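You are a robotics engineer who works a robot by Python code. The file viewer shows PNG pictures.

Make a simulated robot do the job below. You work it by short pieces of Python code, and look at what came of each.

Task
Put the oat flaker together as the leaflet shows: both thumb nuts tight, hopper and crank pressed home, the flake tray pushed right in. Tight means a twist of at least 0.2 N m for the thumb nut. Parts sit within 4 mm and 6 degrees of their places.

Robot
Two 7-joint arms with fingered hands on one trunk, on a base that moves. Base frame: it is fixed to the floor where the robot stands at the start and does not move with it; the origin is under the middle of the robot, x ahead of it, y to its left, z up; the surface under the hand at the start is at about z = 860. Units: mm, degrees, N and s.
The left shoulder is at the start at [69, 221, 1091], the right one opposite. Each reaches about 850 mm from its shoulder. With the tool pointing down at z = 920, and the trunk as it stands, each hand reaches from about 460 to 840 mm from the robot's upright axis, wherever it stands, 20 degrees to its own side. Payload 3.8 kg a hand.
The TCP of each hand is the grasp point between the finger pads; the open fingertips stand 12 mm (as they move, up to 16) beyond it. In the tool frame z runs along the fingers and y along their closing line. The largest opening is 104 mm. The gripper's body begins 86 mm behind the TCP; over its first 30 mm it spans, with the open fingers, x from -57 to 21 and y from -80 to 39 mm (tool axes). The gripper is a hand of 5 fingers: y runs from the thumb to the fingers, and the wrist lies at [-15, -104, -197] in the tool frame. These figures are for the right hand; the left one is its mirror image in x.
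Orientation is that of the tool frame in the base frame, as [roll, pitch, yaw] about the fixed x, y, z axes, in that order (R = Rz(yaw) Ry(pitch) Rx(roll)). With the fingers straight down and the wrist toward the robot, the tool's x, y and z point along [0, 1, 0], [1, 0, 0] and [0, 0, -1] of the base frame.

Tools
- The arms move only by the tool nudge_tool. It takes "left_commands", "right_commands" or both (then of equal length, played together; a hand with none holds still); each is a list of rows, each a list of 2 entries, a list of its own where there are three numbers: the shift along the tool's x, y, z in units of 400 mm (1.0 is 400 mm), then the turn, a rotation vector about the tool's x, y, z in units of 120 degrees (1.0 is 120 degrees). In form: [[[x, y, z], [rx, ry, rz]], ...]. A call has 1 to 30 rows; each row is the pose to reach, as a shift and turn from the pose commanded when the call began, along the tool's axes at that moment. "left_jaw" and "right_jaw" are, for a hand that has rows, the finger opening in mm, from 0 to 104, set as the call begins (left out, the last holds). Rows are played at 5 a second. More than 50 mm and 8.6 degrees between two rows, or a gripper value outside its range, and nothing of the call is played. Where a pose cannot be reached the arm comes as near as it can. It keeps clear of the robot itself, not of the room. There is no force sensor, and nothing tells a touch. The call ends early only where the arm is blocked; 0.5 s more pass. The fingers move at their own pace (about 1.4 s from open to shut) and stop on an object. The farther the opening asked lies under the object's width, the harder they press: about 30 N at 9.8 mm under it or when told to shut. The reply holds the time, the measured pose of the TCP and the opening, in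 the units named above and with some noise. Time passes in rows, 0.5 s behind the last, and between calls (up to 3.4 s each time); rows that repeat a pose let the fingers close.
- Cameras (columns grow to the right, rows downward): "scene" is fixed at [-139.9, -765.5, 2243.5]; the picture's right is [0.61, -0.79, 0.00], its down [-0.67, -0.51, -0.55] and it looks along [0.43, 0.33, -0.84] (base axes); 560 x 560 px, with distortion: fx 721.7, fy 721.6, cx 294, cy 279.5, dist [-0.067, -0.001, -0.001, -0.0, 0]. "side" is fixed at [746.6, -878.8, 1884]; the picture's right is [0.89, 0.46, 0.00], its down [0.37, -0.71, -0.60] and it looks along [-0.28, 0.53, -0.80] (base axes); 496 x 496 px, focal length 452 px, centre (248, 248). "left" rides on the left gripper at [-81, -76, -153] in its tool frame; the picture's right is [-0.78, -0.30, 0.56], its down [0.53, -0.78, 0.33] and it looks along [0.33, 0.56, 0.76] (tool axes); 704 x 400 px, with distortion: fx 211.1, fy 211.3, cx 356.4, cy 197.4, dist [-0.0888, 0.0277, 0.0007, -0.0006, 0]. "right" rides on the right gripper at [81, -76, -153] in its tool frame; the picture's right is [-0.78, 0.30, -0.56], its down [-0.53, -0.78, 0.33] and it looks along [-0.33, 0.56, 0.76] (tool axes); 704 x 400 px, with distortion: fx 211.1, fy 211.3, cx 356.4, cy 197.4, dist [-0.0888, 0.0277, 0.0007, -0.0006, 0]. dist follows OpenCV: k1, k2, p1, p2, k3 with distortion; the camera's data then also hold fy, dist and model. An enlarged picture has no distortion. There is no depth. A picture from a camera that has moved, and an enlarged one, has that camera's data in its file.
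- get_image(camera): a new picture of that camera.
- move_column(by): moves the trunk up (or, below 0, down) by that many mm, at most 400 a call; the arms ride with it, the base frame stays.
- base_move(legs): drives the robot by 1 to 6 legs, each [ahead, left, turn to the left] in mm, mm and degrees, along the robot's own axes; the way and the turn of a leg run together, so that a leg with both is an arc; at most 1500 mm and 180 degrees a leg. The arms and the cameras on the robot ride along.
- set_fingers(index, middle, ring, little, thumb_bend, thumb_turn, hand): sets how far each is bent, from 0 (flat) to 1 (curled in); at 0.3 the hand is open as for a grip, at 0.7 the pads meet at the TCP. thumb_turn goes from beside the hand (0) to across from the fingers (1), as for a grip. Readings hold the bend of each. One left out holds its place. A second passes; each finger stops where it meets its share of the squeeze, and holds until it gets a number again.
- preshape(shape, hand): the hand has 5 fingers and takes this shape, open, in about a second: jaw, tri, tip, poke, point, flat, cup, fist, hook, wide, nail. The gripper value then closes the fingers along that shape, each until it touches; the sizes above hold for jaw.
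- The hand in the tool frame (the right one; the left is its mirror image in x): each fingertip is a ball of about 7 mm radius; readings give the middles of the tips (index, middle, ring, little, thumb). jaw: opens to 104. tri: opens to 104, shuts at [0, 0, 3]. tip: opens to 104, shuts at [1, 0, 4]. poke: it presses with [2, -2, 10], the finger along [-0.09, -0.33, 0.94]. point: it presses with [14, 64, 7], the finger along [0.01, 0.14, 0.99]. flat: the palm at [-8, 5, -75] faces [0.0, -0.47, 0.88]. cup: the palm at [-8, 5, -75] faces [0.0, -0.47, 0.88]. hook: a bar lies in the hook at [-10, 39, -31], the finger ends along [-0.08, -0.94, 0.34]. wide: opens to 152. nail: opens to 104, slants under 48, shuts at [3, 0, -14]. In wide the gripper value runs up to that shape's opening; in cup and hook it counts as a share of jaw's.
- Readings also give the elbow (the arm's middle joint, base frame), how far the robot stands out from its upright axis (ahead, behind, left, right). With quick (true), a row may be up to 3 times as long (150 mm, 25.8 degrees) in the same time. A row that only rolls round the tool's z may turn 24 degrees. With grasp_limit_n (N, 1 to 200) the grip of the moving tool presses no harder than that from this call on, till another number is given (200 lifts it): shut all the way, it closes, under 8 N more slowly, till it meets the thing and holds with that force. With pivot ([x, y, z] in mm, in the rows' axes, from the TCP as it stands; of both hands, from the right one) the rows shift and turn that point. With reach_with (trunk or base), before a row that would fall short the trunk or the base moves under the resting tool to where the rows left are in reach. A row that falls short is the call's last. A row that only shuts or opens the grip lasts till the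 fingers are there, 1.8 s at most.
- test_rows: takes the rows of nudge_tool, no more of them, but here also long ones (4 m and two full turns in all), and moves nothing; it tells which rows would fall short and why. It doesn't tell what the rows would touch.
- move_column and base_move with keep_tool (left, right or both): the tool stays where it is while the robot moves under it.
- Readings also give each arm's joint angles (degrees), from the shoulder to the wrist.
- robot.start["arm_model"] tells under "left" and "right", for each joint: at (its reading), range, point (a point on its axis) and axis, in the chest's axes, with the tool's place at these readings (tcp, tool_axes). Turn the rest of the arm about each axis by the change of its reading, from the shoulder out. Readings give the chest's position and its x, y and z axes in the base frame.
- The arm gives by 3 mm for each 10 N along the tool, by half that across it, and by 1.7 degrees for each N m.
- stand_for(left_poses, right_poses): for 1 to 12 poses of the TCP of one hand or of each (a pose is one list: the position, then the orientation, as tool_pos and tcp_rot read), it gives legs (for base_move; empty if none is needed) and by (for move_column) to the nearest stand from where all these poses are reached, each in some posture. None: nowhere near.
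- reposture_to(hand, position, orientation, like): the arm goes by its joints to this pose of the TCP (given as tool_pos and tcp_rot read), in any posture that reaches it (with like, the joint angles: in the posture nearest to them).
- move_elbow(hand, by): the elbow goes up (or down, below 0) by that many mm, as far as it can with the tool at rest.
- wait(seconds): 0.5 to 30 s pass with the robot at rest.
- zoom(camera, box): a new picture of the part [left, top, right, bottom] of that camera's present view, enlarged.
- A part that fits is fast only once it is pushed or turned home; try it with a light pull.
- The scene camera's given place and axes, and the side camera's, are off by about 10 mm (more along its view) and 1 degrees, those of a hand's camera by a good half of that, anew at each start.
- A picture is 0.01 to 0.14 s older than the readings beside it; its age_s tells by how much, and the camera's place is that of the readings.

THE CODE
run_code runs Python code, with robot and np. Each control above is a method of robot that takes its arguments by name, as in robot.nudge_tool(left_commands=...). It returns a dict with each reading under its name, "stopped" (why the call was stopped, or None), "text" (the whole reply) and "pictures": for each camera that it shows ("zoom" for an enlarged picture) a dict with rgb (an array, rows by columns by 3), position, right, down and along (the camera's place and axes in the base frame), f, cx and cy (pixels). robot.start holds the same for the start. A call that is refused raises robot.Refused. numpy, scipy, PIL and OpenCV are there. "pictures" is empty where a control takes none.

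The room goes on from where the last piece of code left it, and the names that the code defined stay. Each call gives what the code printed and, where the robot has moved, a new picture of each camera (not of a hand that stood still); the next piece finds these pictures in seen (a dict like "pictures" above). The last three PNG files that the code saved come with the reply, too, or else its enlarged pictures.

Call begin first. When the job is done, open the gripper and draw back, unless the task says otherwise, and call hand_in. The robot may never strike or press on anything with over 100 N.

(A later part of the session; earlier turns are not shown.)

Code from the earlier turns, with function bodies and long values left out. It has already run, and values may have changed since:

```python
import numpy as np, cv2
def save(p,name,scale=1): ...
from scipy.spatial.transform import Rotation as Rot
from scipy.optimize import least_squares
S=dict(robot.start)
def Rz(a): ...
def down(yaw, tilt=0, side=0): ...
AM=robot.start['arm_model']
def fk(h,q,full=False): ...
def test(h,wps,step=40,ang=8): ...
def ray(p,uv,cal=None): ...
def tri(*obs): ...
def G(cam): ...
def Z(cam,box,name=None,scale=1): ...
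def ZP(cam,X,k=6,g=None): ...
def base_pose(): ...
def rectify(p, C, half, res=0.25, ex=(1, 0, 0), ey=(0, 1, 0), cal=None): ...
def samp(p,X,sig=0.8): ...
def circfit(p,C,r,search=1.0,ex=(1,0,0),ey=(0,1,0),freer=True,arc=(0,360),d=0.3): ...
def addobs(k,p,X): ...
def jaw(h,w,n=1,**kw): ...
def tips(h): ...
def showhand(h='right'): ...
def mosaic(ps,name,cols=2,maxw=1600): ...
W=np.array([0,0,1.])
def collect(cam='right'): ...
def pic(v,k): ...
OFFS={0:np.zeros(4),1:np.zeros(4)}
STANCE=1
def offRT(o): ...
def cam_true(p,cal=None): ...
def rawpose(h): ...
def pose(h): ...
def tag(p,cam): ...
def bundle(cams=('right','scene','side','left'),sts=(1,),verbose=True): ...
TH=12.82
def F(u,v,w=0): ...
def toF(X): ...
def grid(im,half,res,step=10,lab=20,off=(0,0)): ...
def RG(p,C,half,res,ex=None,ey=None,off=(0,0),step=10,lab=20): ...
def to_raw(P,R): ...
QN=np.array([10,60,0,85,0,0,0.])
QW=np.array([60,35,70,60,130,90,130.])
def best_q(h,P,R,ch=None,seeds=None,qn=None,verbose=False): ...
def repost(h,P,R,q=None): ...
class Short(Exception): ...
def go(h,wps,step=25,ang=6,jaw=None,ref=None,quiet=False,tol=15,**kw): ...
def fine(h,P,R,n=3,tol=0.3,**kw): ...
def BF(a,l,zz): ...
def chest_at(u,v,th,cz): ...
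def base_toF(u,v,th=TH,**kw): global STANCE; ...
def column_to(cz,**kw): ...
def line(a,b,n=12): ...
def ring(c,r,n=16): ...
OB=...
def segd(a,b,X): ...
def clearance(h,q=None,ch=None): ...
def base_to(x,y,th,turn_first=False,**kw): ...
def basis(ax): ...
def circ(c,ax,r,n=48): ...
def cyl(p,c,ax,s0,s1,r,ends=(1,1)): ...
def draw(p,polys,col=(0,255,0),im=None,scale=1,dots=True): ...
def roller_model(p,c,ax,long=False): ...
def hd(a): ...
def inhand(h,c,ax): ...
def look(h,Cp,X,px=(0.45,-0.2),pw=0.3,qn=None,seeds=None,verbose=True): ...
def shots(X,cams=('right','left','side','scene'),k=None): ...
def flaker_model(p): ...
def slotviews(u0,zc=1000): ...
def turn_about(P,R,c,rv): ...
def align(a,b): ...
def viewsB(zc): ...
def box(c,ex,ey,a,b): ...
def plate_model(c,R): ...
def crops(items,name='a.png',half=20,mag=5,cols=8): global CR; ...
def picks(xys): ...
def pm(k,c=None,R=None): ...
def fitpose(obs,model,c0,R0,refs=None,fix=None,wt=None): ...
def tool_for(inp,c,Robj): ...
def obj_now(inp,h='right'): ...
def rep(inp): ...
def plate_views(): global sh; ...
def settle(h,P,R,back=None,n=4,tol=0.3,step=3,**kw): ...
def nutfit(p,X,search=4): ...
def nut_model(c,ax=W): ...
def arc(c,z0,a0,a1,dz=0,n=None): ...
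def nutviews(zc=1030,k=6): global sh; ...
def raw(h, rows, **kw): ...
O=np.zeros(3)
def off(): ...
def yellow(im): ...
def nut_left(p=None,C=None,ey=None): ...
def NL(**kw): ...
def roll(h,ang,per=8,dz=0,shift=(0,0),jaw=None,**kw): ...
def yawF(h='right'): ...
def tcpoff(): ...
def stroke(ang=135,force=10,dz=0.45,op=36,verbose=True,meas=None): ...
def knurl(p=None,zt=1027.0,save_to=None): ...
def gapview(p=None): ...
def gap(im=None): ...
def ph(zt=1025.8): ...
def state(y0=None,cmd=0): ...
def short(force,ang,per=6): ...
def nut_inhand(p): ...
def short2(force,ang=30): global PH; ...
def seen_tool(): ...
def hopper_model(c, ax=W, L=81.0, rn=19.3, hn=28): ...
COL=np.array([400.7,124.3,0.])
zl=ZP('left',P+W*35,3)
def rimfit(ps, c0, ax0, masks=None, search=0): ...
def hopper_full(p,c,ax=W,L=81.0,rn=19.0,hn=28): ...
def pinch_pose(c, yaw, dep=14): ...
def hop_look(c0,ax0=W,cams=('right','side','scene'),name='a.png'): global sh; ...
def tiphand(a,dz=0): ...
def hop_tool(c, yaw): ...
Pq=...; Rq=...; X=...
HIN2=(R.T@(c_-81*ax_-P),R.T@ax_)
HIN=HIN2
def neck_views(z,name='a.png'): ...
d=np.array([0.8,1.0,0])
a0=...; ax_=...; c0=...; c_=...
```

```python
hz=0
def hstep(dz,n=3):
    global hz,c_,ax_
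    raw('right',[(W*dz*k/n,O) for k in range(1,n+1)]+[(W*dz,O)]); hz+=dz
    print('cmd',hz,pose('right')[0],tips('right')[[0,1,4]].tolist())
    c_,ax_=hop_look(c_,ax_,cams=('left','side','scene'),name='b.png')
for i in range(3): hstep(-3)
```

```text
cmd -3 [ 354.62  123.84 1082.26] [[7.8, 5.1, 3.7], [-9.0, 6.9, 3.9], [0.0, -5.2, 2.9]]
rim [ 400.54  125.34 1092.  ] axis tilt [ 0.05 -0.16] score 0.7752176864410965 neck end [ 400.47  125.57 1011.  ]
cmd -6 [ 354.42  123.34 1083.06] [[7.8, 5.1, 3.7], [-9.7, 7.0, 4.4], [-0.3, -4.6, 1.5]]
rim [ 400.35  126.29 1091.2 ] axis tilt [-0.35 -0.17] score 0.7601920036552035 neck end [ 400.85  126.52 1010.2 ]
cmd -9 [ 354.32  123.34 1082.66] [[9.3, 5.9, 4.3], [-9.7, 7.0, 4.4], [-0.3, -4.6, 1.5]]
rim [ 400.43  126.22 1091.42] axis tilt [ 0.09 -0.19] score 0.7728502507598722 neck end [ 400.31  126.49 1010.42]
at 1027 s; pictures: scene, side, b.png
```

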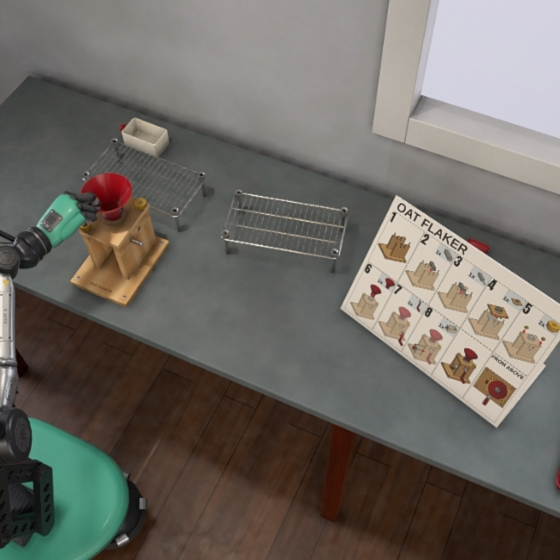

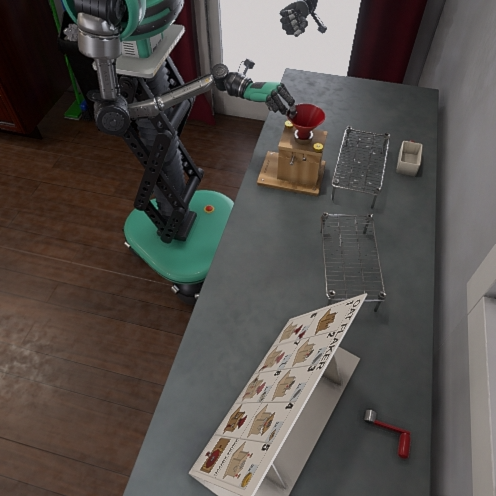

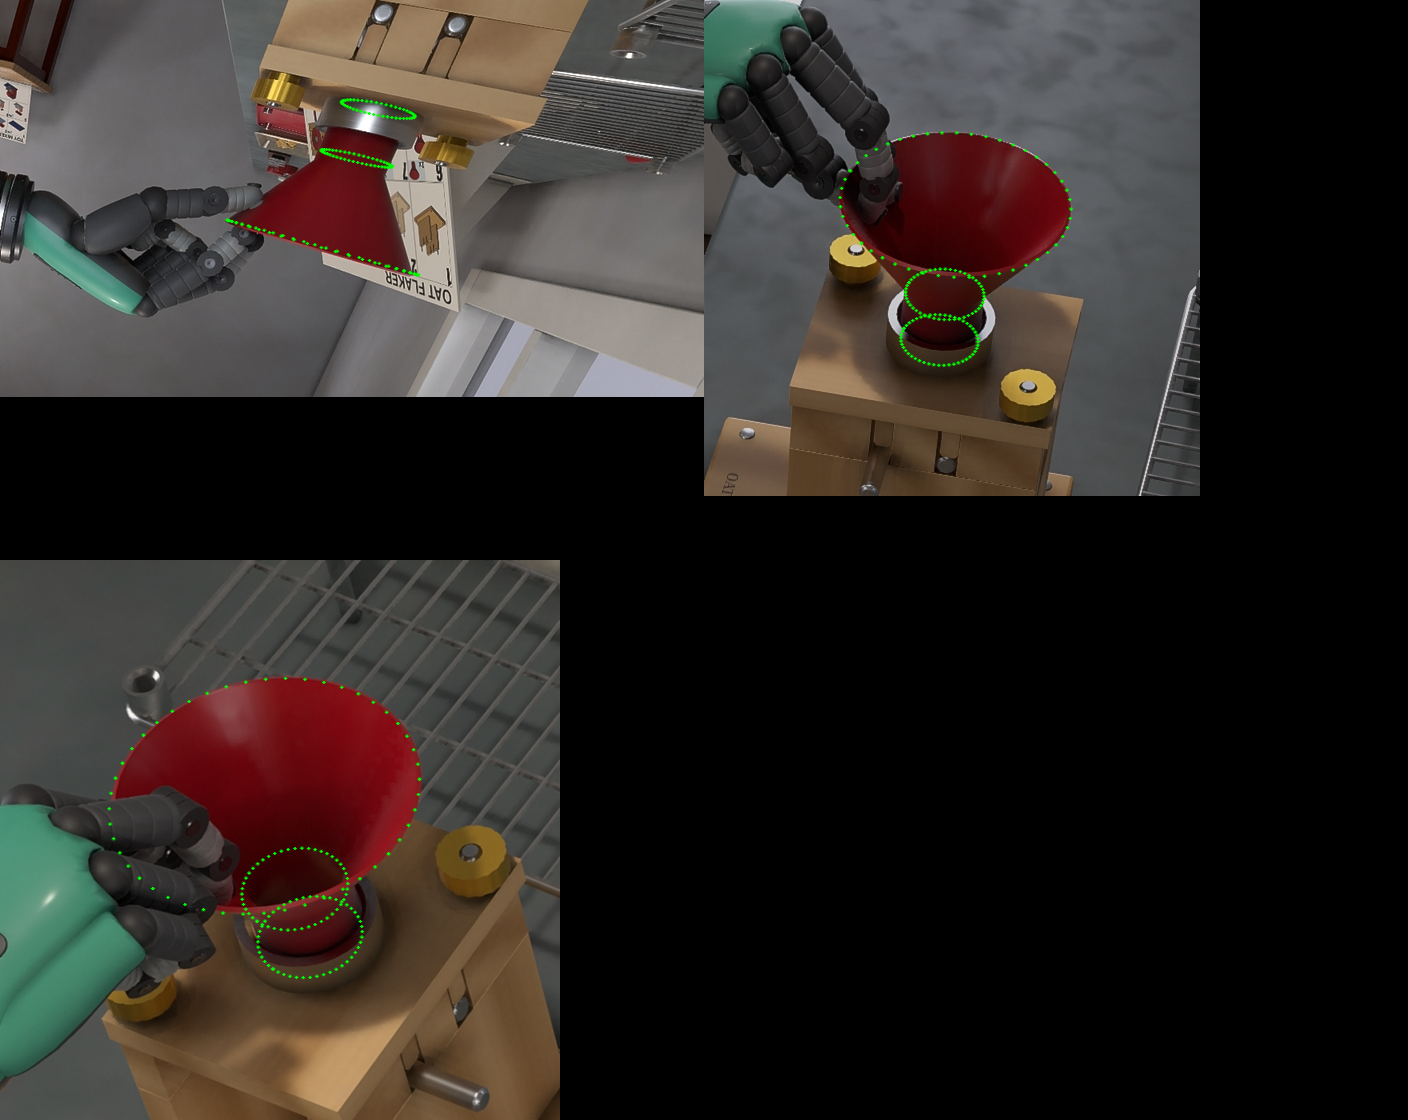

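```python
def hop_height():
    X=COL+W*1055; p=ZP('left',X,4.5); o,_=cam_true(p); d=X-o; d[2]=0; d/=np.linalg.norm(d); ey=np.cross(W,d)
    im=rectify(p,X,60,0.1,W,ey).astype(float); red=(im[...,0]-(im[...,1]+im[...,2])/2)/(im.sum(2)/3+15)
    col=red[:400,450:750].mean(1); k=np.argmax(np.gradient(cv2.GaussianBlur(col[:,None],(1,0),0,sigmaY=3)[:,0]))
    return 1055+60-(k+.5)*0.1, im.astype(np.uint8)
ims=[]
h,im=hop_height(); print('pressed',h); ims.append(im)
for dz in (4,4,1.5,1.5):
    raw('right',[(W*dz*k/3,O) for k in (1,2,3,3)]); hz+=dz
    h,im=hop_height(); print('cmd',hz,'rim',h,pose('right')[0]); ims.append(im)
mosaic([ims[0],ims[-1]],'a.png',2)
```

```text
pressed 1093.85
cmd -5 rim 1093.85 [ 354.42  123.34 1083.06]
cmd -1 rim 1094.35 [ 354.72  123.44 1083.56]
cmd 0.5 rim 1094.35 [ 355.22  123.04 1082.66]
cmd 2.0 rim 1094.35 [ 355.42  124.04 1083.46]
mosaic scale 0.6666666666666666
at 1031 s; pictures: scene, side, a.png
```

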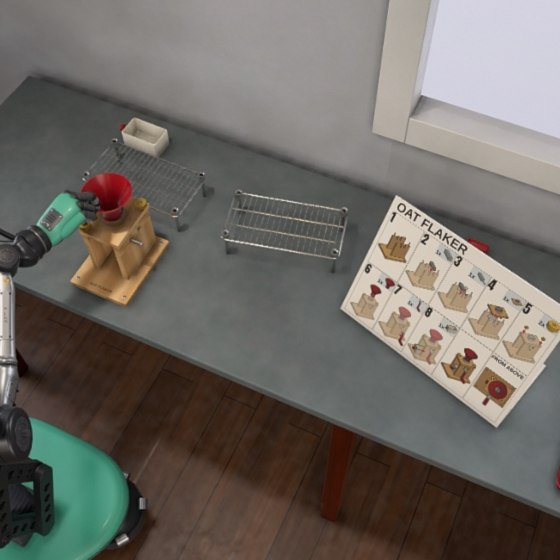

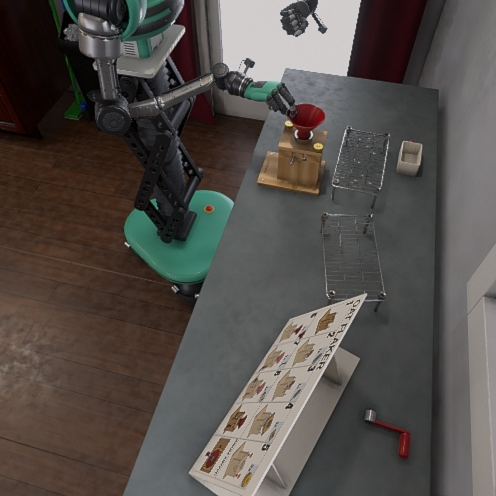

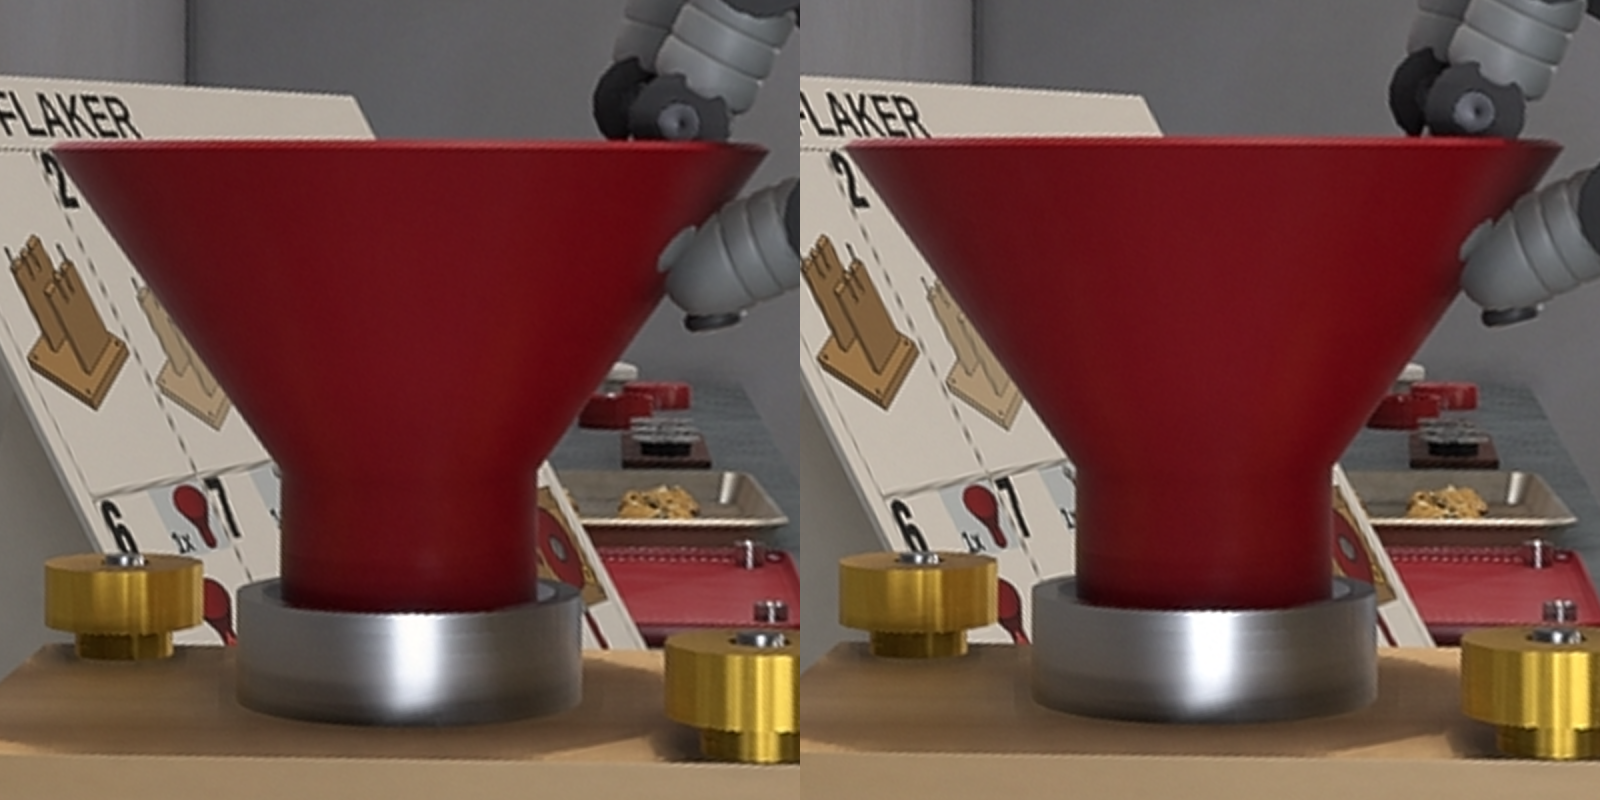

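```python
raw('right',[(W*1.5*k/3,O) for k in (1,2,3,3)]); hz+=1.5
h,im=hop_height(); print('cmd',hz,'rim',h,pose('right')[0]); ims=[im]
if h<1095.2:
    raw('right',[(W*-k,O) for k in (2,4,6,8,10,10)]); hz-=10
    h,im=hop_height(); print('cmd',hz,'rim',h,pose('right')[0])
    raw('right',[(W*k,O) for k in (2,4,5.5)]); hz+=5.5
    jaw('right',26,5); showhand()
    P,R=pose('right'); go('right',(P-R[:,2]*45,R),step=6)
    h,im=hop_height(); print('free rim',h); ims.append(im)
mosaic(ims,'a.png',2)
```

```text
cmd 3.5 rim 1093.95 [ 355.72  124.04 1083.96]
cmd -6.5 rim 1094.35 [ 355.52  124.14 1082.76]
tri 28.3 [0.6, 0.6, 0.95, 0.96, 0.59, 1.0] [[9.6, 19.3, 4.5], [-8.6, 19.9, 2.7], [-25.1, -7.5, -55.4], [-37.0, -9.7, -61.3], [0.6, -21.4, 3.4]]
right at [ 323.62  124.41 1111.96] err [ 0.06 -0.08 -0.66] [0. 0. 0.] open 28.3 q [-13.  13. -30. 128. -61. -55.  62.]
free rim 1094.15
mosaic scale 0.6666666666666666
at 1038 s; pictures: scene, right, side, a.png
```

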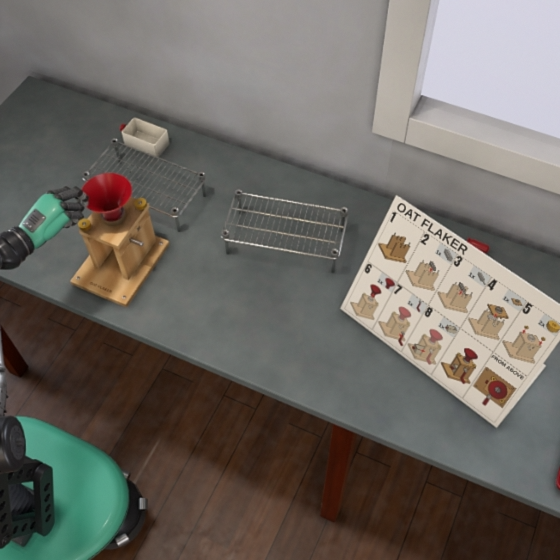

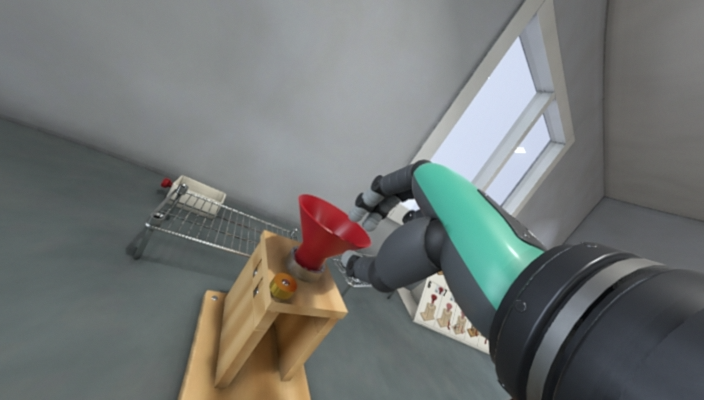

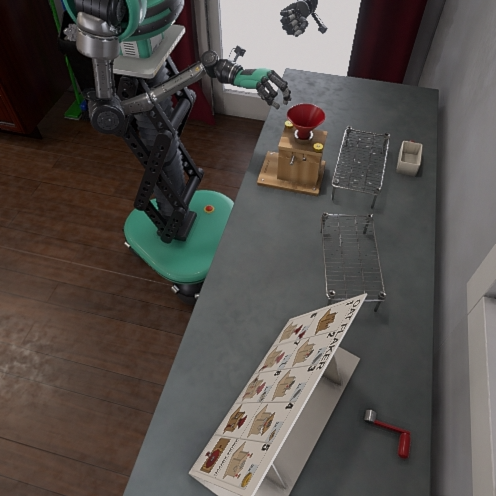

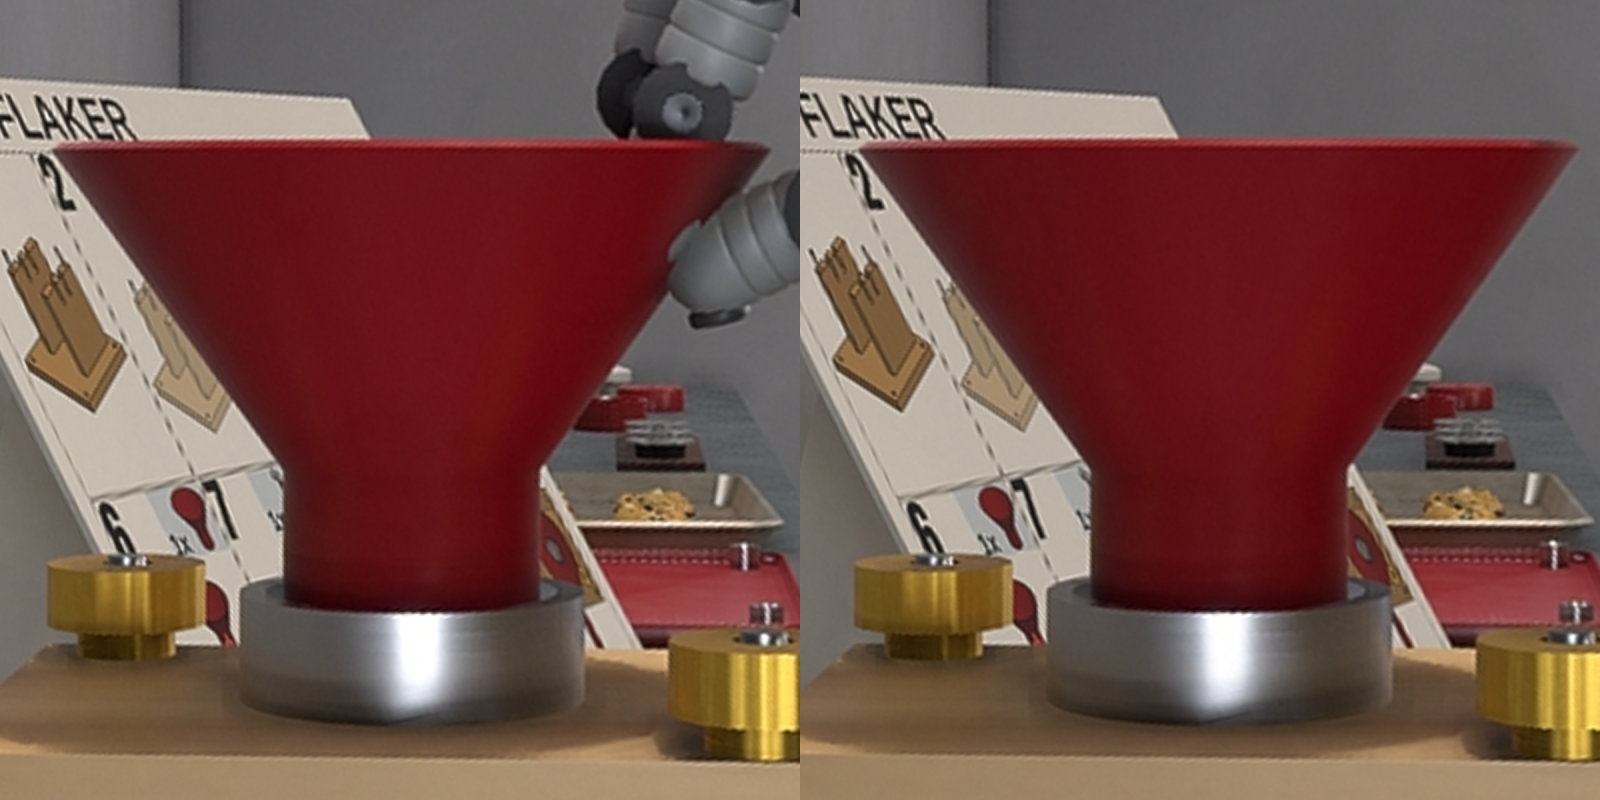

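```python
P,R=pose('right'); go('right',(F(-150,-60,1130),down(TH-10,25)),step=15)
print(S['stands out'],S['robot x, y, heading'],S['trunk travel left (down, up)'])
zc=ZP('side',np.array([885,-520,870.]),6); zl=ZP('side',np.array([760,-560,920.]),2.2)
X=np.array([1,0,0.]); Y=np.array([0,1,0.])
im=RG(zc,np.array([885,-520,870.5]),80,0.16,ex=X,ey=Y,step=10,lab=20)
im2=RG(zl,np.array([780,-570,860.]),280,0.56,ex=X,ey=Y,step=40,lab=80)
mosaic([im,im2],'a.png',2); save(zl,'b.png',2)
print({k:np.round(toF(np.array(v).mean(0))) for k,v in OB.items()}, len(OB['leaf']))
```

```text
['right hand out of reach, approached as far as the arm can: row 6 (row 6: joint 4 at its end (1 is at the shoulder); short by 15.0 mm and 3.0 degrees)'] [ 288.8    66.18 1124.06] [-18.2, 21.9, -20.6, 143.8, -33.5, -65.0, 44.9]
Traceback (most recent call last):
  File "code121", line 1, in <module>
    P,R=pose('right'); go('right',(F(-150,-60,1130),down(TH-10,25)),step=15)
                       ~~^^^^^^^^^^^^^^^^^^^^^^^^^^^^^^^^^^^^^^^^^^^^^^^^^^^
  File "code23", line 36, in go
    print(ex,p,S[h+'_joint angles']); raise Short()
                                      ^^^^^^^^^^^^^
Short
at 1040 s; pictures: scene, right, side
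```

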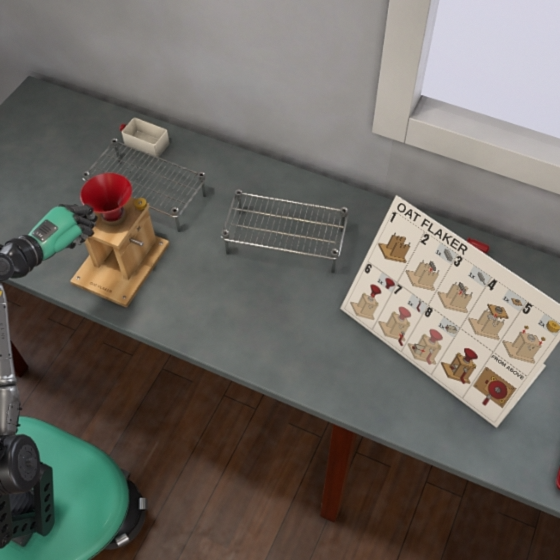

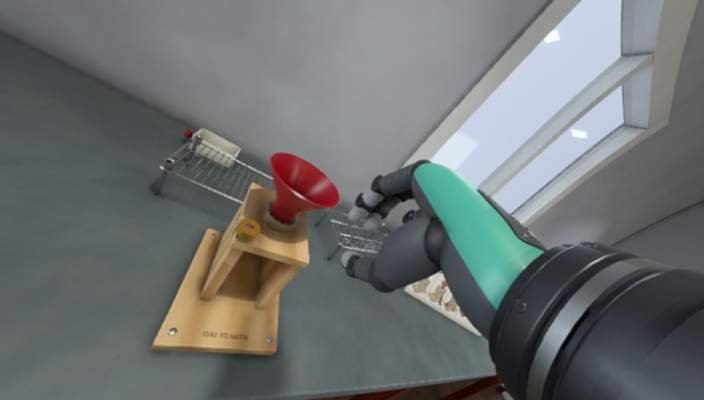

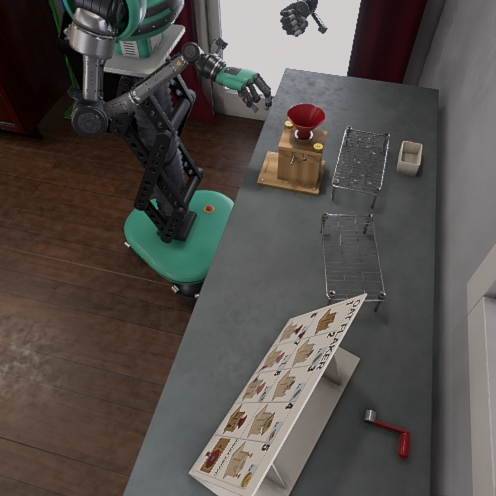

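```python
print(S['stands out'],S['robot x, y, heading'],S['trunk travel left (down, up)'])
zc=ZP('side',np.array([885,-520,870.]),6); zl=ZP('side',np.array([760,-560,920.]),2.2)
X=np.array([1,0,0.]); Y=np.array([0,1,0.])
im=RG(zc,np.array([885,-520,870.5]),80,0.16,ex=X,ey=Y,step=10,lab=20)
im2=RG(zl,np.array([780,-570,860.]),280,0.56,ex=X,ey=Y,step=40,lab=80)
mosaic([im,im2],'a.png',2); save(zl,'b.png',2)
print({k:np.round(toF(np.array(v).mean(0))) for k,v in OB.items()}, len(OB['leaf']))
print(AM['right'])
```

```text
[483.0, 338.0, 533.0, 384.0] [-141.4, 155.2, 12.9] [-444.0, 12.0]
mosaic scale 0.8
{'flaker': array([  -1.,   -3., 1017.]), 'leaf': array([ 120., -748., 1057.]), 'hopper': array([ -78., -430.,  942.]), 'rack1': array([178.,  52., 941.]), 'rack2': array([ 195., -324.,  941.])} 49
{'at': [20.37, 107.53, 22.77, 107.98, 102.71, -78.93, 24.38], 'range': [[-66.0, 170.0], [-23.0, 147.0], [-147.0, 147.0], [2.0, 144.0], [-164.0, 164.0], [-115.0, 115.0], [-172.0, 172.0]], 'point': [[39.6, -152.0, 0.2], [39.6, -221.0, 0.2], [30.5, -304.5, 25.0], [30.8, -496.0, 102.5], [111.4, -479.2, 173.9], [274.7, -388.8, 296.0], [316.2, -388.8, 259.8]], 'axis': [[0.0, -1.0, 0.0001], [-0.9374, 0.0, -0.3483], [-0.1049, -0.9535, 0.2825], [-0.669, 0.2779, 0.6894], [0.7323, 0.4053, 0.5472], [0.2714, -0.9107, 0.3114], [0.7536, -0.0002, -0.6574]], 'slides': [False, False, False, False, False, False, False], 'tcp': [417.6, -373.9, 124.5], 'tool_axes': [[0.0, 1.0, -0.0003], [0.9785, 0.0, 0.2062], [0.2062, -0.0003, -0.9785]]}
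at 1040 s; pictures: a.png, b.png
```

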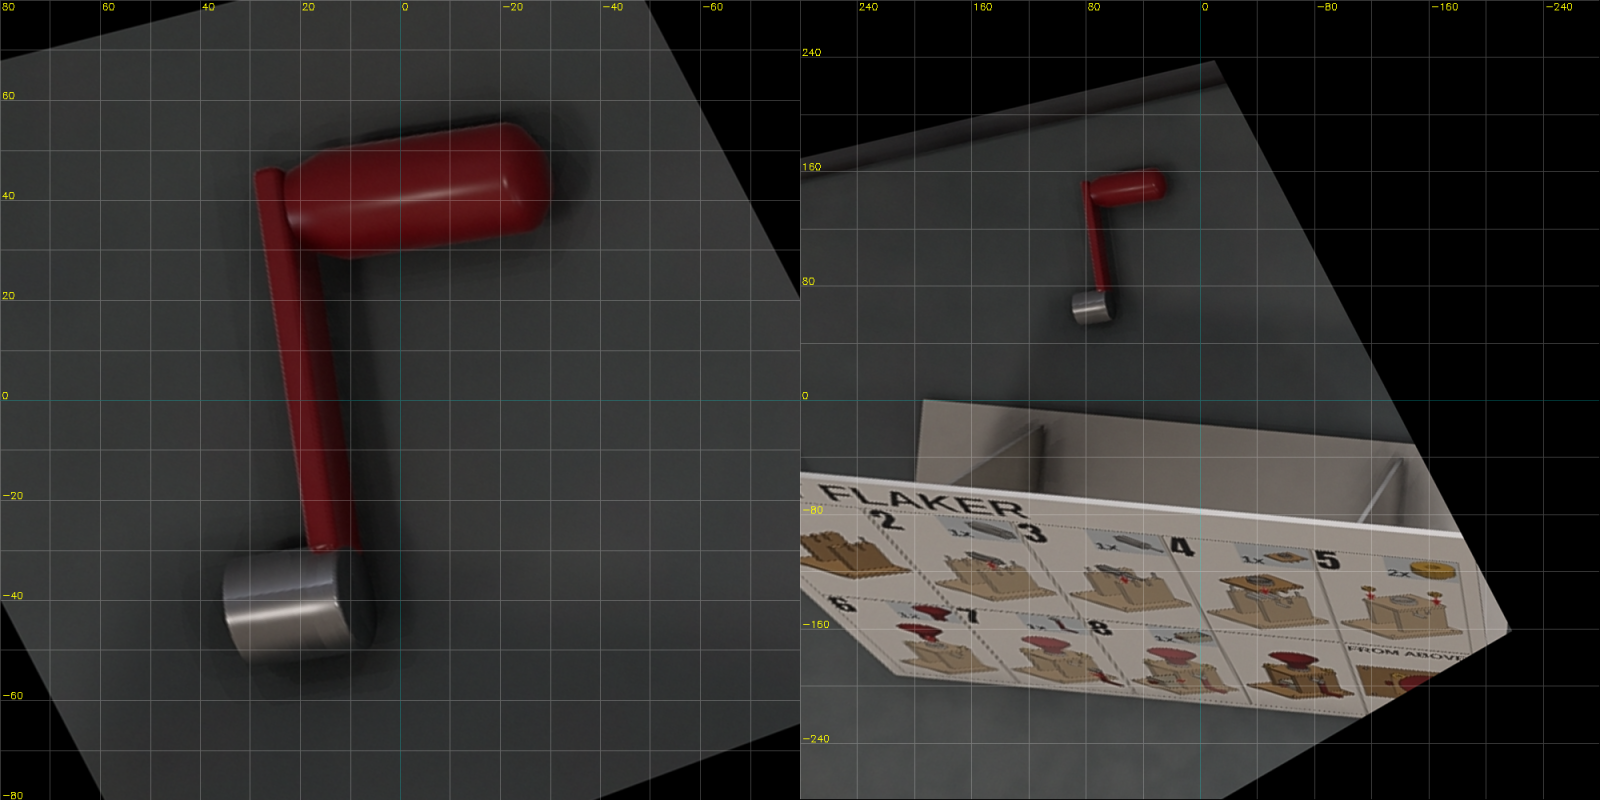

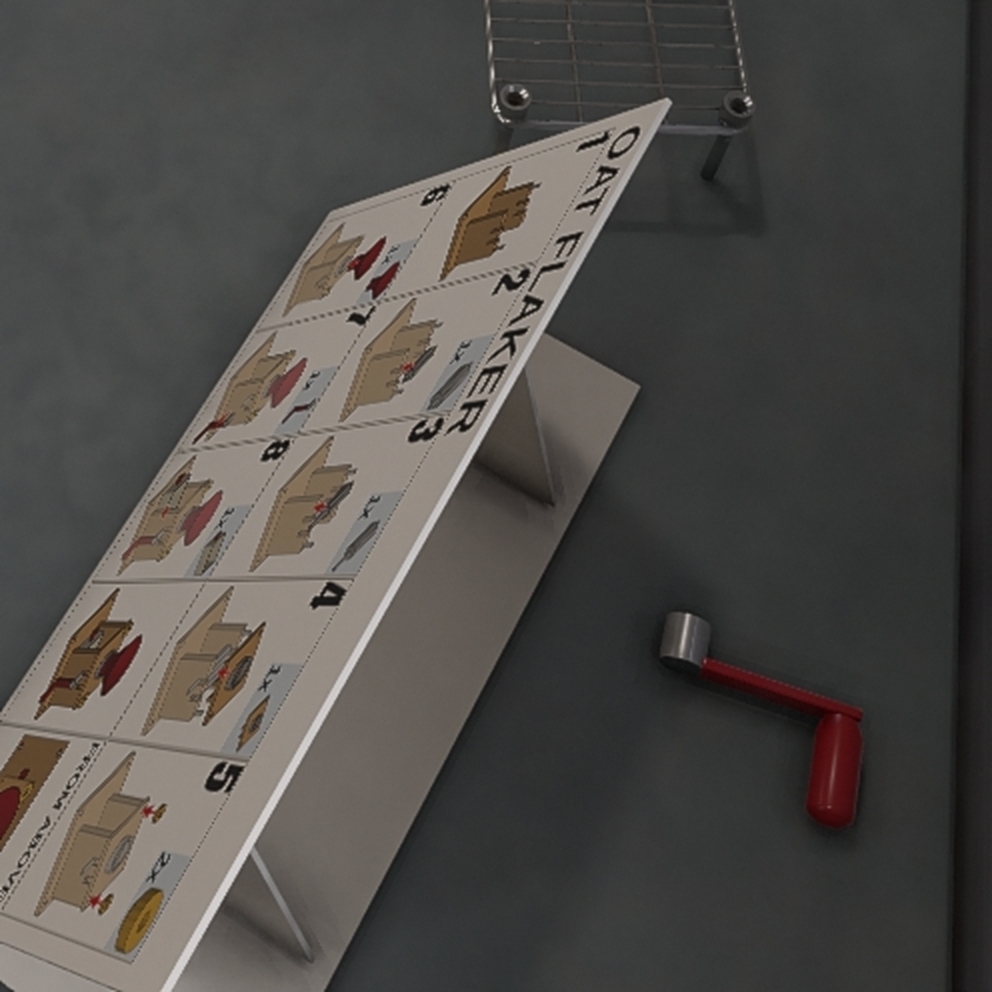

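```python
w1=Z('scene',[340,90,450,200]); w2=Z('side',[400,220,496,316]); mosaic([w1,w2],'a.png',2)
gs=G('scene'); gd=G('side')
for px in [(373,133),(406,141),(406,118),(422,96),(559,191)]:
    o,d=ray(gs,px); of=toF(o); df=Rz(TH).T@d
    print(px,[np.round(of+df*(uu-of[0])/df[0]) for uu in (400,420,440)])
for px in [(468,272),(484,262),(484,290),(472,400),(476,490),(495,286)]:
    o,d=ray(gd,px); of=toF(o); df=Rz(TH).T@d
    print(px,[np.round(of+df*(uu-of[0])/df[0]) for uu in (400,420,440)])
```

```text
(373, 133) [array([ 400., -445., 1089.]), array([ 420., -439., 1069.]), array([ 440., -434., 1048.])]
(406, 141) [array([ 400., -522., 1097.]), array([ 420., -518., 1077.]), array([ 440., -514., 1057.])]
(406, 118) [array([ 400., -512., 1163.]), array([ 420., -508., 1144.]), array([ 440., -504., 1124.])]
(422, 96) [array([ 400., -537., 1234.]), array([ 420., -533., 1216.]), array([ 440., -529., 1199.])]
(559, 191) [array([ 400., -865., 1099.]), array([ 420., -867., 1079.]), array([ 440., -869., 1059.])]
(468, 272) [array([ 400., -483., 1156.]), array([ 420., -443., 1104.]), array([ 440., -402., 1052.])]
(484, 262) [array([ 400., -511., 1227.]), array([ 420., -472., 1181.]), array([ 440., -433., 1134.])]
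(484, 290) [array([ 400., -567., 1221.]), array([ 420., -532., 1174.]), array([ 440., -497., 1127.])]
(472, 400) [array([ 400., -738., 1155.]), array([ 420., -715., 1103.]), array([ 440., -692., 1051.])]
(476, 490) [array([ 400., -872., 1158.]), array([ 420., -858., 1107.]), array([ 440., -845., 1056.])]
(495, 286) [array([ 400., -585., 1262.]), array([ 420., -551., 1218.]), array([ 440., -518., 1174.])]
at 1040 s; pictures: a.png
```

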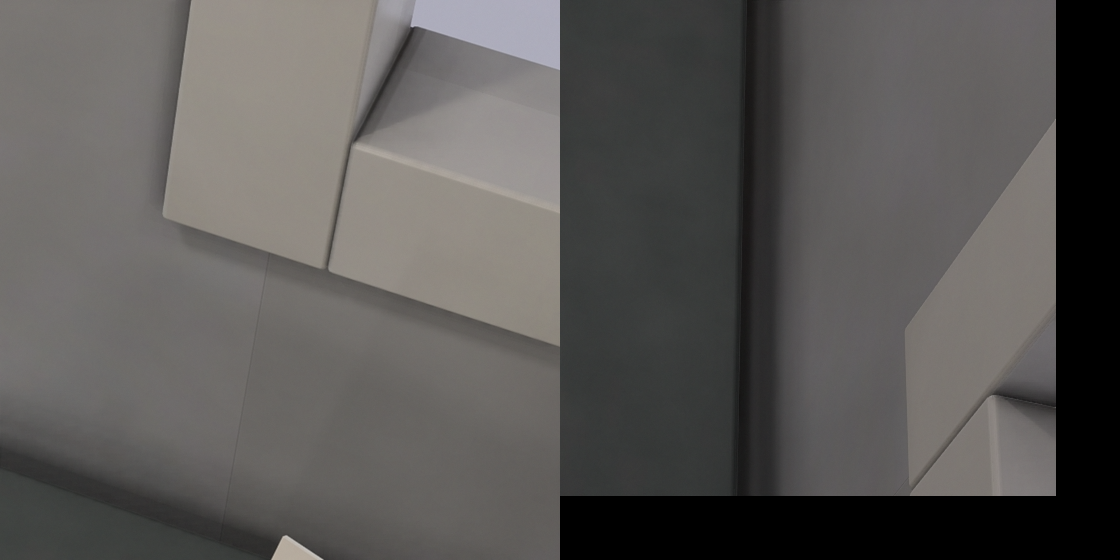

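```python
L0,L1,B0,B1=[np.array(x,float) for x in [(739,-373,1120),(700,-791,1120),(592,-359,862),(552,-777,862)]]
OB['leaf']=[(L0*(1-s)+L1*s)*t+(B0*(1-s)+B1*s)*(1-t) for s in np.linspace(0,1,43) for t in np.linspace(0.2,1,17)]
OB['hopper']=[x for z,r in ((1092,54),(1075,42),(1058,30)) for x in circ(COL+W*z,W,r,24)]
CA=np.array([-0.134,0.991,0]); CR=np.array([0.991,0.134,0]); HANDLE=np.array([927.3,-525,870.7])
def q_clear(h,P,R,ch,seed,obs=('leaf',),want=45):
    c,C=ch; Pr,Rr=to_raw(P,R); Pc=C.T@(Pr-c); Rc=C.T@Rr; rg=np.array(AM[h]['range'])
    def res(q):
        p,r=fk(h,q); m=np.minimum(q-rg[:,0],rg[:,1]-q); cl=clearance(h,q,ch)
        return np.r_[(p-Pc)*3,Rot.from_matrix(r@Rc.T).as_rotvec(degrees=True)*9,(q-QN)/QW*0.5,np.maximum(0,20-m)/8]
    o=least_squares(res,np.clip(seed,rg[:,0]+1,rg[:,1]-1),bounds=(rg[:,0],rg[:,1]),max_nfev=60,x_scale=30)
    return o.x,np.linalg.norm(o.fun[:6])
print(QN,QW)
for (u,v,th) in [(-430,-1000,30),(-430,-1000,50),(-430,-1000,70),(-400,-1000,70),(-400,-1000,90),(-540,-628,40),(-540,-700,60),(-430,-950,60)]:
  for cz in (1375,1270):
    ch=chest_at(u,v,TH+th,cz)
    for t in (0,10):
        cc,q,e,el=best_q('right',HANDLE+W*3.5,down(7.7,t),ch,seeds=[[10,60,0,85,90,-60,0]],qn=[10,90,0,60,90,-60,0])
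        cl=clearance('right',q,ch)
        print((u,v,th,cz,t),np.round(q),'err %.0f'%e,np.round(toF(el)),cl.get('leaf'))
```

```text
[10. 60.  0. 85.  0.  0.  0.] [ 60.  35.  70.  60. 130.  90. 130.]
(-430, -1000, 30, 1375, 0) [ 55.  -2. -28.  11. -20. -25.  74.] err 420 [ -107. -1044.  1243.] (-35, 'fore')
(-430, -1000, 30, 1375, 10) [ 54.  -2. -36.  11. -27. -25.  86.] err 401 [ -111. -1042.  1238.] (-33, 'fore')
(-430, -1000, 30, 1270, 0) [ 71.  -0. -63.  11.  20. -36.  69.] err 243 [  -72. -1017.  1173.] (-32, 'fore')
(-430, -1000, 30, 1270, 10) [ 71.  -1. -74.  11.  16. -34.  80.] err 214 [  -78. -1013.  1165.] (-32, 'fore')
(-430, -1000, 50, 1375, 0) [ 53.  16. -28.  11.  -8. -31.  72.] err 239 [ -50. -996. 1238.] (-34, 'fore')
(-430, -1000, 50, 1375, 10) [ 52.  15. -34.  11. -18. -30.  86.] err 218 [ -56. -993. 1231.] (-35, 'fore')
(-430, -1000, 50, 1270, 0) [ 70.  18. -49.  11.  19. -46.  62.] err 74 [ -17. -962. 1174.] (-32, 'fore')
(-430, -1000, 50, 1270, 10) [ 68.  16. -43.  11.   0. -44.  72.] err 40 [ -26. -956. 1165.] (-35, 'fore')
(-430, -1000, 70, 1375, 0) [ 46.  34. -23.  11.   5. -36.  68.] err 86 [  -7. -939. 1235.] (-20, 'fore')
(-430, -1000, 70, 1375, 10) [ 44.  31. -17.  11. -17. -35.  82.] err 60 [ -17. -934. 1225.] (-32, 'fore')
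(-430, -1000, 70, 1270, 0) [ 44.  52. -34.  45.  26. -62.  68.] err 0 [  44. -991. 1141.] (-10, 'fore')
(-430, -1000, 70, 1270, 10) [ 38.  54. -35.  55.  15. -63.  80.] err 0 [   42. -1010.  1130.] (-8, 'fore')
(-400, -1000, 70, 1375, 0) [ 47.  33. -33.  11.  13. -40.  70.] err 33 [  17. -931. 1234.] (-8, 'fore')
(-400, -1000, 70, 1375, 10) [ 46.  31. -32.  11.  -5. -40.  85.] err 8 [   6. -927. 1223.] (-33, 'fore')
(-400, -1000, 70, 1270, 0) [ 37.  56. -33.  58.  28. -67.  75.] err 0 [   77. -1019.  1138.] (6, 'elbow')
(-400, -1000, 70, 1270, 10) [ 33.  57. -34.  65.  16. -68.  85.] err 0 [   75. -1031.  1130.] (14, 'fore')
(-400, -1000, 90, 1375, 0) [  2.  66. -28.  47.  41. -47.  89.] err 0 [  83. -966. 1249.] (36, 'fore')
(-400, -1000, 90, 1375, 10) [ -1.  66. -30.  53.  25. -51. 106.] err 0 [  82. -972. 1245.] (15, 'fore')
(-400, -1000, 90, 1270, 0) [-37.  67.  29.  74.  38. -63.  83.] err 0 [   95. -1020.  1174.] (15, 'elbow')
(-400, -1000, 90, 1270, 10) [-40.  67.  27.  80.  24. -64.  95.] err 0 [   94. -1026.  1174.] (22, 'fore')
(-540, -628, 40, 1375, 0) [ 48.  35. -36.  11.  26. -18.  39.] err 279 [-141. -782. 1238.] (-32, 'fore')
(-540, -628, 40, 1375, 10) [ 46.  34. -31.  11.   3. -13.  56.] err 247 [-145. -781. 1231.] (-30, 'fore')
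(-540, -628, 40, 1270, 0) [ 63.  37. -15.  11.  20. -32.  19.] err 114 [-101. -770. 1173.] (-32, 'fore')
(-540, -628, 40, 1270, 10) [ 61.  37. -23.  11.  20. -24.  26.] err 64 [-104. -769. 1164.] (-33, 'fore')
(-540, -700, 60, 1375, 0) [ 36.  48. -18.  11.  30. -21.  36.] err 164 [ -94. -789. 1236.] (-33, 'fore')
(-540, -700, 60, 1375, 10) [ 34.  46. -14.  11.   8. -16.  53.] err 128 [ -99. -788. 1227.] (-31, 'fore')
(-540, -700, 60, 1270, 0) [ 52.  55. -19.  11.  39. -37.  20.] err 21 [ -58. -774. 1175.] (-31, 'fore')
(-540, -700, 60, 1270, 10) [ 30.  62. -23.  35.  36. -35.  46.] err 0 [ -71. -836. 1150.] (-34, 'fore')
(-430, -950, 60, 1375, 0) [ 50.  29. -38.  11.  13. -35.  67.] err 99 [ -19. -932. 1235.] (-23, 'fore')
(-430, -950, 60, 1375, 10) [ 47.  26. -20.  11. -19. -33.  80.] err 72 [ -27. -928. 1226.] (-32, 'fore')
(-430, -950, 60, 1270, 0) [ 51.  44. -38.  43.  24. -61.  64.] err 0 [  30. -978. 1137.] (-18, 'fore')
(-430, -950, 60, 1270, 10) [ 44.  47. -39.  53.  12. -61.  76.] err 0 [   26. -1000.  1123.] (-16, 'fore')
at 1040 s; pictures: none, as the robot has not moved
```

```python
OBall=dict(OB)
def q_best_clear(h,P,R,ch,seed,want=70):
    c,C=ch; Pr,Rr=to_raw(P,R); Pc=C.T@(Pr-c); Rc=C.T@Rr; rg=np.array(AM[h]['range']); A,t=offRT(OFFS[STANCE]); LF=np.array(OB['leaf'])
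    def res(q):
        p,r,pts,axs=fk(h,q,True); m=np.minimum(q-rg[:,0],rg[:,1]-q); w=lambda x:A@(C@x+c)+t
        d1=segd(w(pts[4]),w(pts[5]),LF)-38; d2=segd(w(pts[1]),w(pts[3]),LF)-55
        return np.r_[(p-Pc)*3,Rot.from_matrix(r@Rc.T).as_rotvec(degrees=True)*9,(q-QN)/QW*0.5,np.maximum(0,25-m)/8,max(0,want-d1)/10,max(0,want-d2)/10]
    o=least_squares(res,np.clip(seed,rg[:,0]+1,rg[:,1]-1),bounds=(rg[:,0],rg[:,1]),max_nfev=60,x_scale=30)
    return o.x,np.linalg.norm(o.fun[:6])
for (u,v,th) in [(-380,-980,80),(-380,-980,95),(-380,-980,110),(-380,-1060,95),(-350,-980,95),(-350,-1060,95),(-350,-1120,95)]:
  for cz in (1375,1320):
    ch=chest_at(u,v,TH+th,cz); out=[]
    for z,t in ((3.5,0),(3.5,8),(300,0)):
        q,e=q_best_clear('right',HANDLE+W*z,down(7.7,t),ch,[0,66,-10,55,40,-50,90])
        cl=clearance('right',q,ch); out.append((np.round(q).astype(int).tolist(),round(e),cl.get('leaf')))
    print((u,v,th,cz),*out)
```

```text
(-380, -980, 80, 1375) ([34, 65, -70, 50, 46, -47, 96], 0, (47, 'fore')) ([31, 65, -69, 54, 32, -51, 109], 0, (29, 'fore')) ([-6, 74, 18, 84, 37, -90, 70], 0, None)
(-380, -980, 80, 1320) ([28, 76, -58, 66, 45, -54, 97], 0, (56, 'fore')) ([27, 76, -60, 71, 33, -57, 108], 0, (38, 'fore')) ([-21, 81, 38, 86, 45, -94, 69], 0, (112, 'elbow'))
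(-380, -980, 95, 1375) ([-29, 78, -19, 62, 49, -42, 108], 0, (54, 'fore')) ([-30, 75, -17, 66, 32, -48, 119], 0, (34, 'fore')) ([-42, 56, 68, 93, 29, -95, 60], 0, (74, 'elbow'))
(-380, -980, 95, 1320) ([19, 96, -78, 75, 58, -36, 116], 0, (55, 'fore')) ([30, 95, -89, 79, 42, -44, 130], 0, (34, 'fore')) ([-46, 59, 79, 93, 34, -100, 58], 0, (43, 'elbow'))
(-380, -980, 110, 1375) ([14, 91, -108, 66, 58, -16, 143], 0, (41, 'fore')) ([31, 91, -122, 70, 41, -28, 159], 0, (18, 'fore')) ([-51, 37, 90, 96, 26, -95, 51], 0, (45, 'elbow'))
(-380, -980, 110, 1320) ([28, 104, -113, 76, 57, -19, 137], 0, (43, 'fore')) ([54, 107, -129, 81, 39, -34, 144], 0, (25, 'fore')) ([43, 46, 87, 95, -47, -90, -10], 0, (100, 'fore'))
(-380, -1060, 95, 1375) ([18, 71, -58, 45, 54, -45, 97], 0, (47, 'fore')) ([15, 70, -56, 50, 39, -49, 111], 0, (28, 'fore')) ([-36, 70, 53, 81, 35, -91, 70], 0, None)
(-380, -1060, 95, 1320) ([-10, 81, -26, 62, 53, -51, 100], 0, (56, 'fore')) ([-17, 77, -15, 66, 36, -57, 108], 0, (37, 'fore')) ([-42, 72, 66, 82, 37, -97, 66], 0, (89, 'elbow'))
(-350, -980, 95, 1375) ([-42, 80, -9, 71, 44, -45, 115], 0, (63, 'fore')) ([-40, 70, -2, 74, 26, -55, 118], 0, (43, 'fore')) ([-43, 53, 68, 100, 29, -99, 63], 0, (76, 'elbow'))
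(-350, -980, 95, 1320) ([5, 99, -67, 83, 54, -38, 126], 0, (61, 'fore')) ([35, 97, -93, 86, 39, -49, 134], 0, (42, 'fore')) ([-46, 56, 78, 101, 33, -104, 61], 0, (47, 'elbow'))
(-350, -1060, 95, 1375) ([2, 71, -38, 56, 44, -51, 103], 0, (60, 'fore')) ([2, 70, -40, 60, 32, -56, 114], 0, (41, 'fore')) ([-42, 68, 56, 88, 36, -95, 74], 0, None)
(-350, -1060, 95, 1320) ([-28, 82, -8, 71, 49, -54, 106], 0, (66, 'fore')) ([-27, 74, -2, 74, 31, -63, 110], 0, (48, 'fore')) ([-43, 70, 67, 90, 37, -101, 69], 0, (96, 'elbow'))
(-350, -1120, 95, 1375) ([33, 63, -69, 37, 53, -49, 96], 0, (49, 'fore')) ([30, 62, -66, 42, 39, -53, 108], 0, (31, 'fore')) ([-17, 78, 27, 76, 39, -92, 77], 0, None)
(-350, -1120, 95, 1320) ([14, 73, -38, 57, 46, -59, 97], 0, (62, 'fore')) ([11, 71, -35, 61, 33, -63, 105], 0, (45, 'fore')) ([-41, 82, 56, 78, 44, -95, 75], 0, None)
at 1040 s; pictures: none, as the robot has not moved
```

```python
gl=G('left')
go('right',(F(-130,-220,1200),down(TH-20,15)),step=25)
Pq,Rq=F(-200,-420,1260),down(TH-75,30)
print(best_q('right',Pq,Rq,seeds=[S['right_joint angles']])[1:3]); 
go('right',(Pq,Rq),step=30)
gr=G('right')
def foot(u,v,r): return circ(F(u,v,0),W,r,90)
pol=[foot(-620,-1010,340),foot(-365,-1010,340),foot(-620,-1010,560),np.array([F(-960,150,0),F(-960,-1010,0)])]
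def front(p,polys):
    o,Rc=cam_true(p)
    return polys
ims=[draw(g,pol) for g in (gl,gr,G('scene'),G('side'))]
mosaic(ims,'a.png',2)
```

```text
['right hand out of reach, approached as far as the arm can: row 1 (row 1: joint 4 at its end (1 is at the shoulder); short by 20.0 mm and 2.0 degrees)'] [ 291.8    64.27 1124.56] [-18.1, 22.1, -20.0, 143.7, -32.7, -64.9, 44.8]
Traceback (most recent call last):
  File "code126", line 2, in <module>
    go('right',(F(-130,-220,1200),down(TH-20,15)),step=25)
    ~~^^^^^^^^^^^^^^^^^^^^^^^^^^^^^^^^^^^^^^^^^^^^^^^^^^^^
  File "code23", line 36, in go
    print(ex,p,S[h+'_joint angles']); raise Short()
                                      ^^^^^^^^^^^^^
Short
at 1041 s; pictures: scene, side
```

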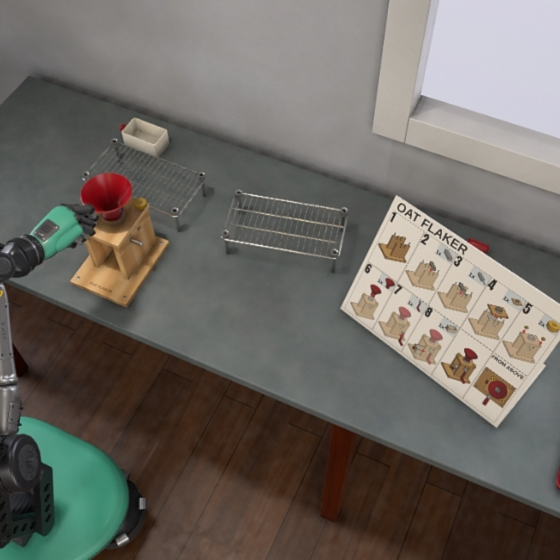

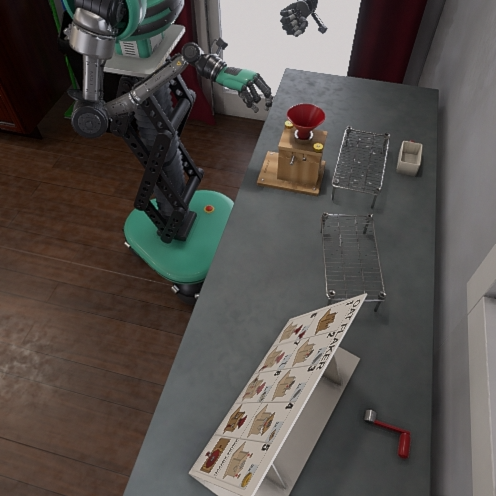

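```python
P,R=pose('right')
go('right',[(F(-85,-90,1115),R),(F(-20,-260,1140),down(TH-15,15))],step=20)
Pq,Rq=F(-200,-600,1260),down(TH-65,25)
print(best_q('right',Pq,Rq,seeds=[S['right_joint angles']])[1:3]); print(test('right',[(F(-60,-450,1230),down(TH-35,15)),(Pq,Rq)]))
go('right',[(F(-60,-450,1230),down(TH-35,15)),(Pq,Rq)],step=30)
gr=G('right')
def foot(u,v,r): return circ(F(u,v,0),W,r,90)
pol=[foot(-620,-1010,340),foot(-365,-1010,340),foot(-620,-1010,560)]
ims=[draw(g,pol) for g in (gl,gr,G('scene'),G('side'))]
mosaic(ims,'a.png',2)
```

```text
right at [ 435.09 -133.93 1139.26] err [-3.06 -0.05 -0.74] [-0.09  0.2  -0.54] open 28.3 q [  3.  46.   8. 115.  27. -70.  28.]
(array([ -3.95,  47.61,  51.49, 102.15,  10.99, -77.13,  26.94]), np.float64(0.0019934730952644517))
every row is in reach
right fingertips at the last pose, as now bent (base frame): [[357.0, -518.0, 1263.0], [343.0, -529.0, 1264.0], [300.0, -500.0, 1305.0], [288.0, -504.0, 1311.0], [327.0, -494.0, 1247.0]]
right at [ 338.32 -506.33 1258.06] err [ 0.24 -0.99 -1.94] [-0.04 -0.28 -0.04] open 28.3 q [ -6.  49.  52. 102.  12. -76.  29.]
at 1047 s; pictures: scene, right, side, a.png
```

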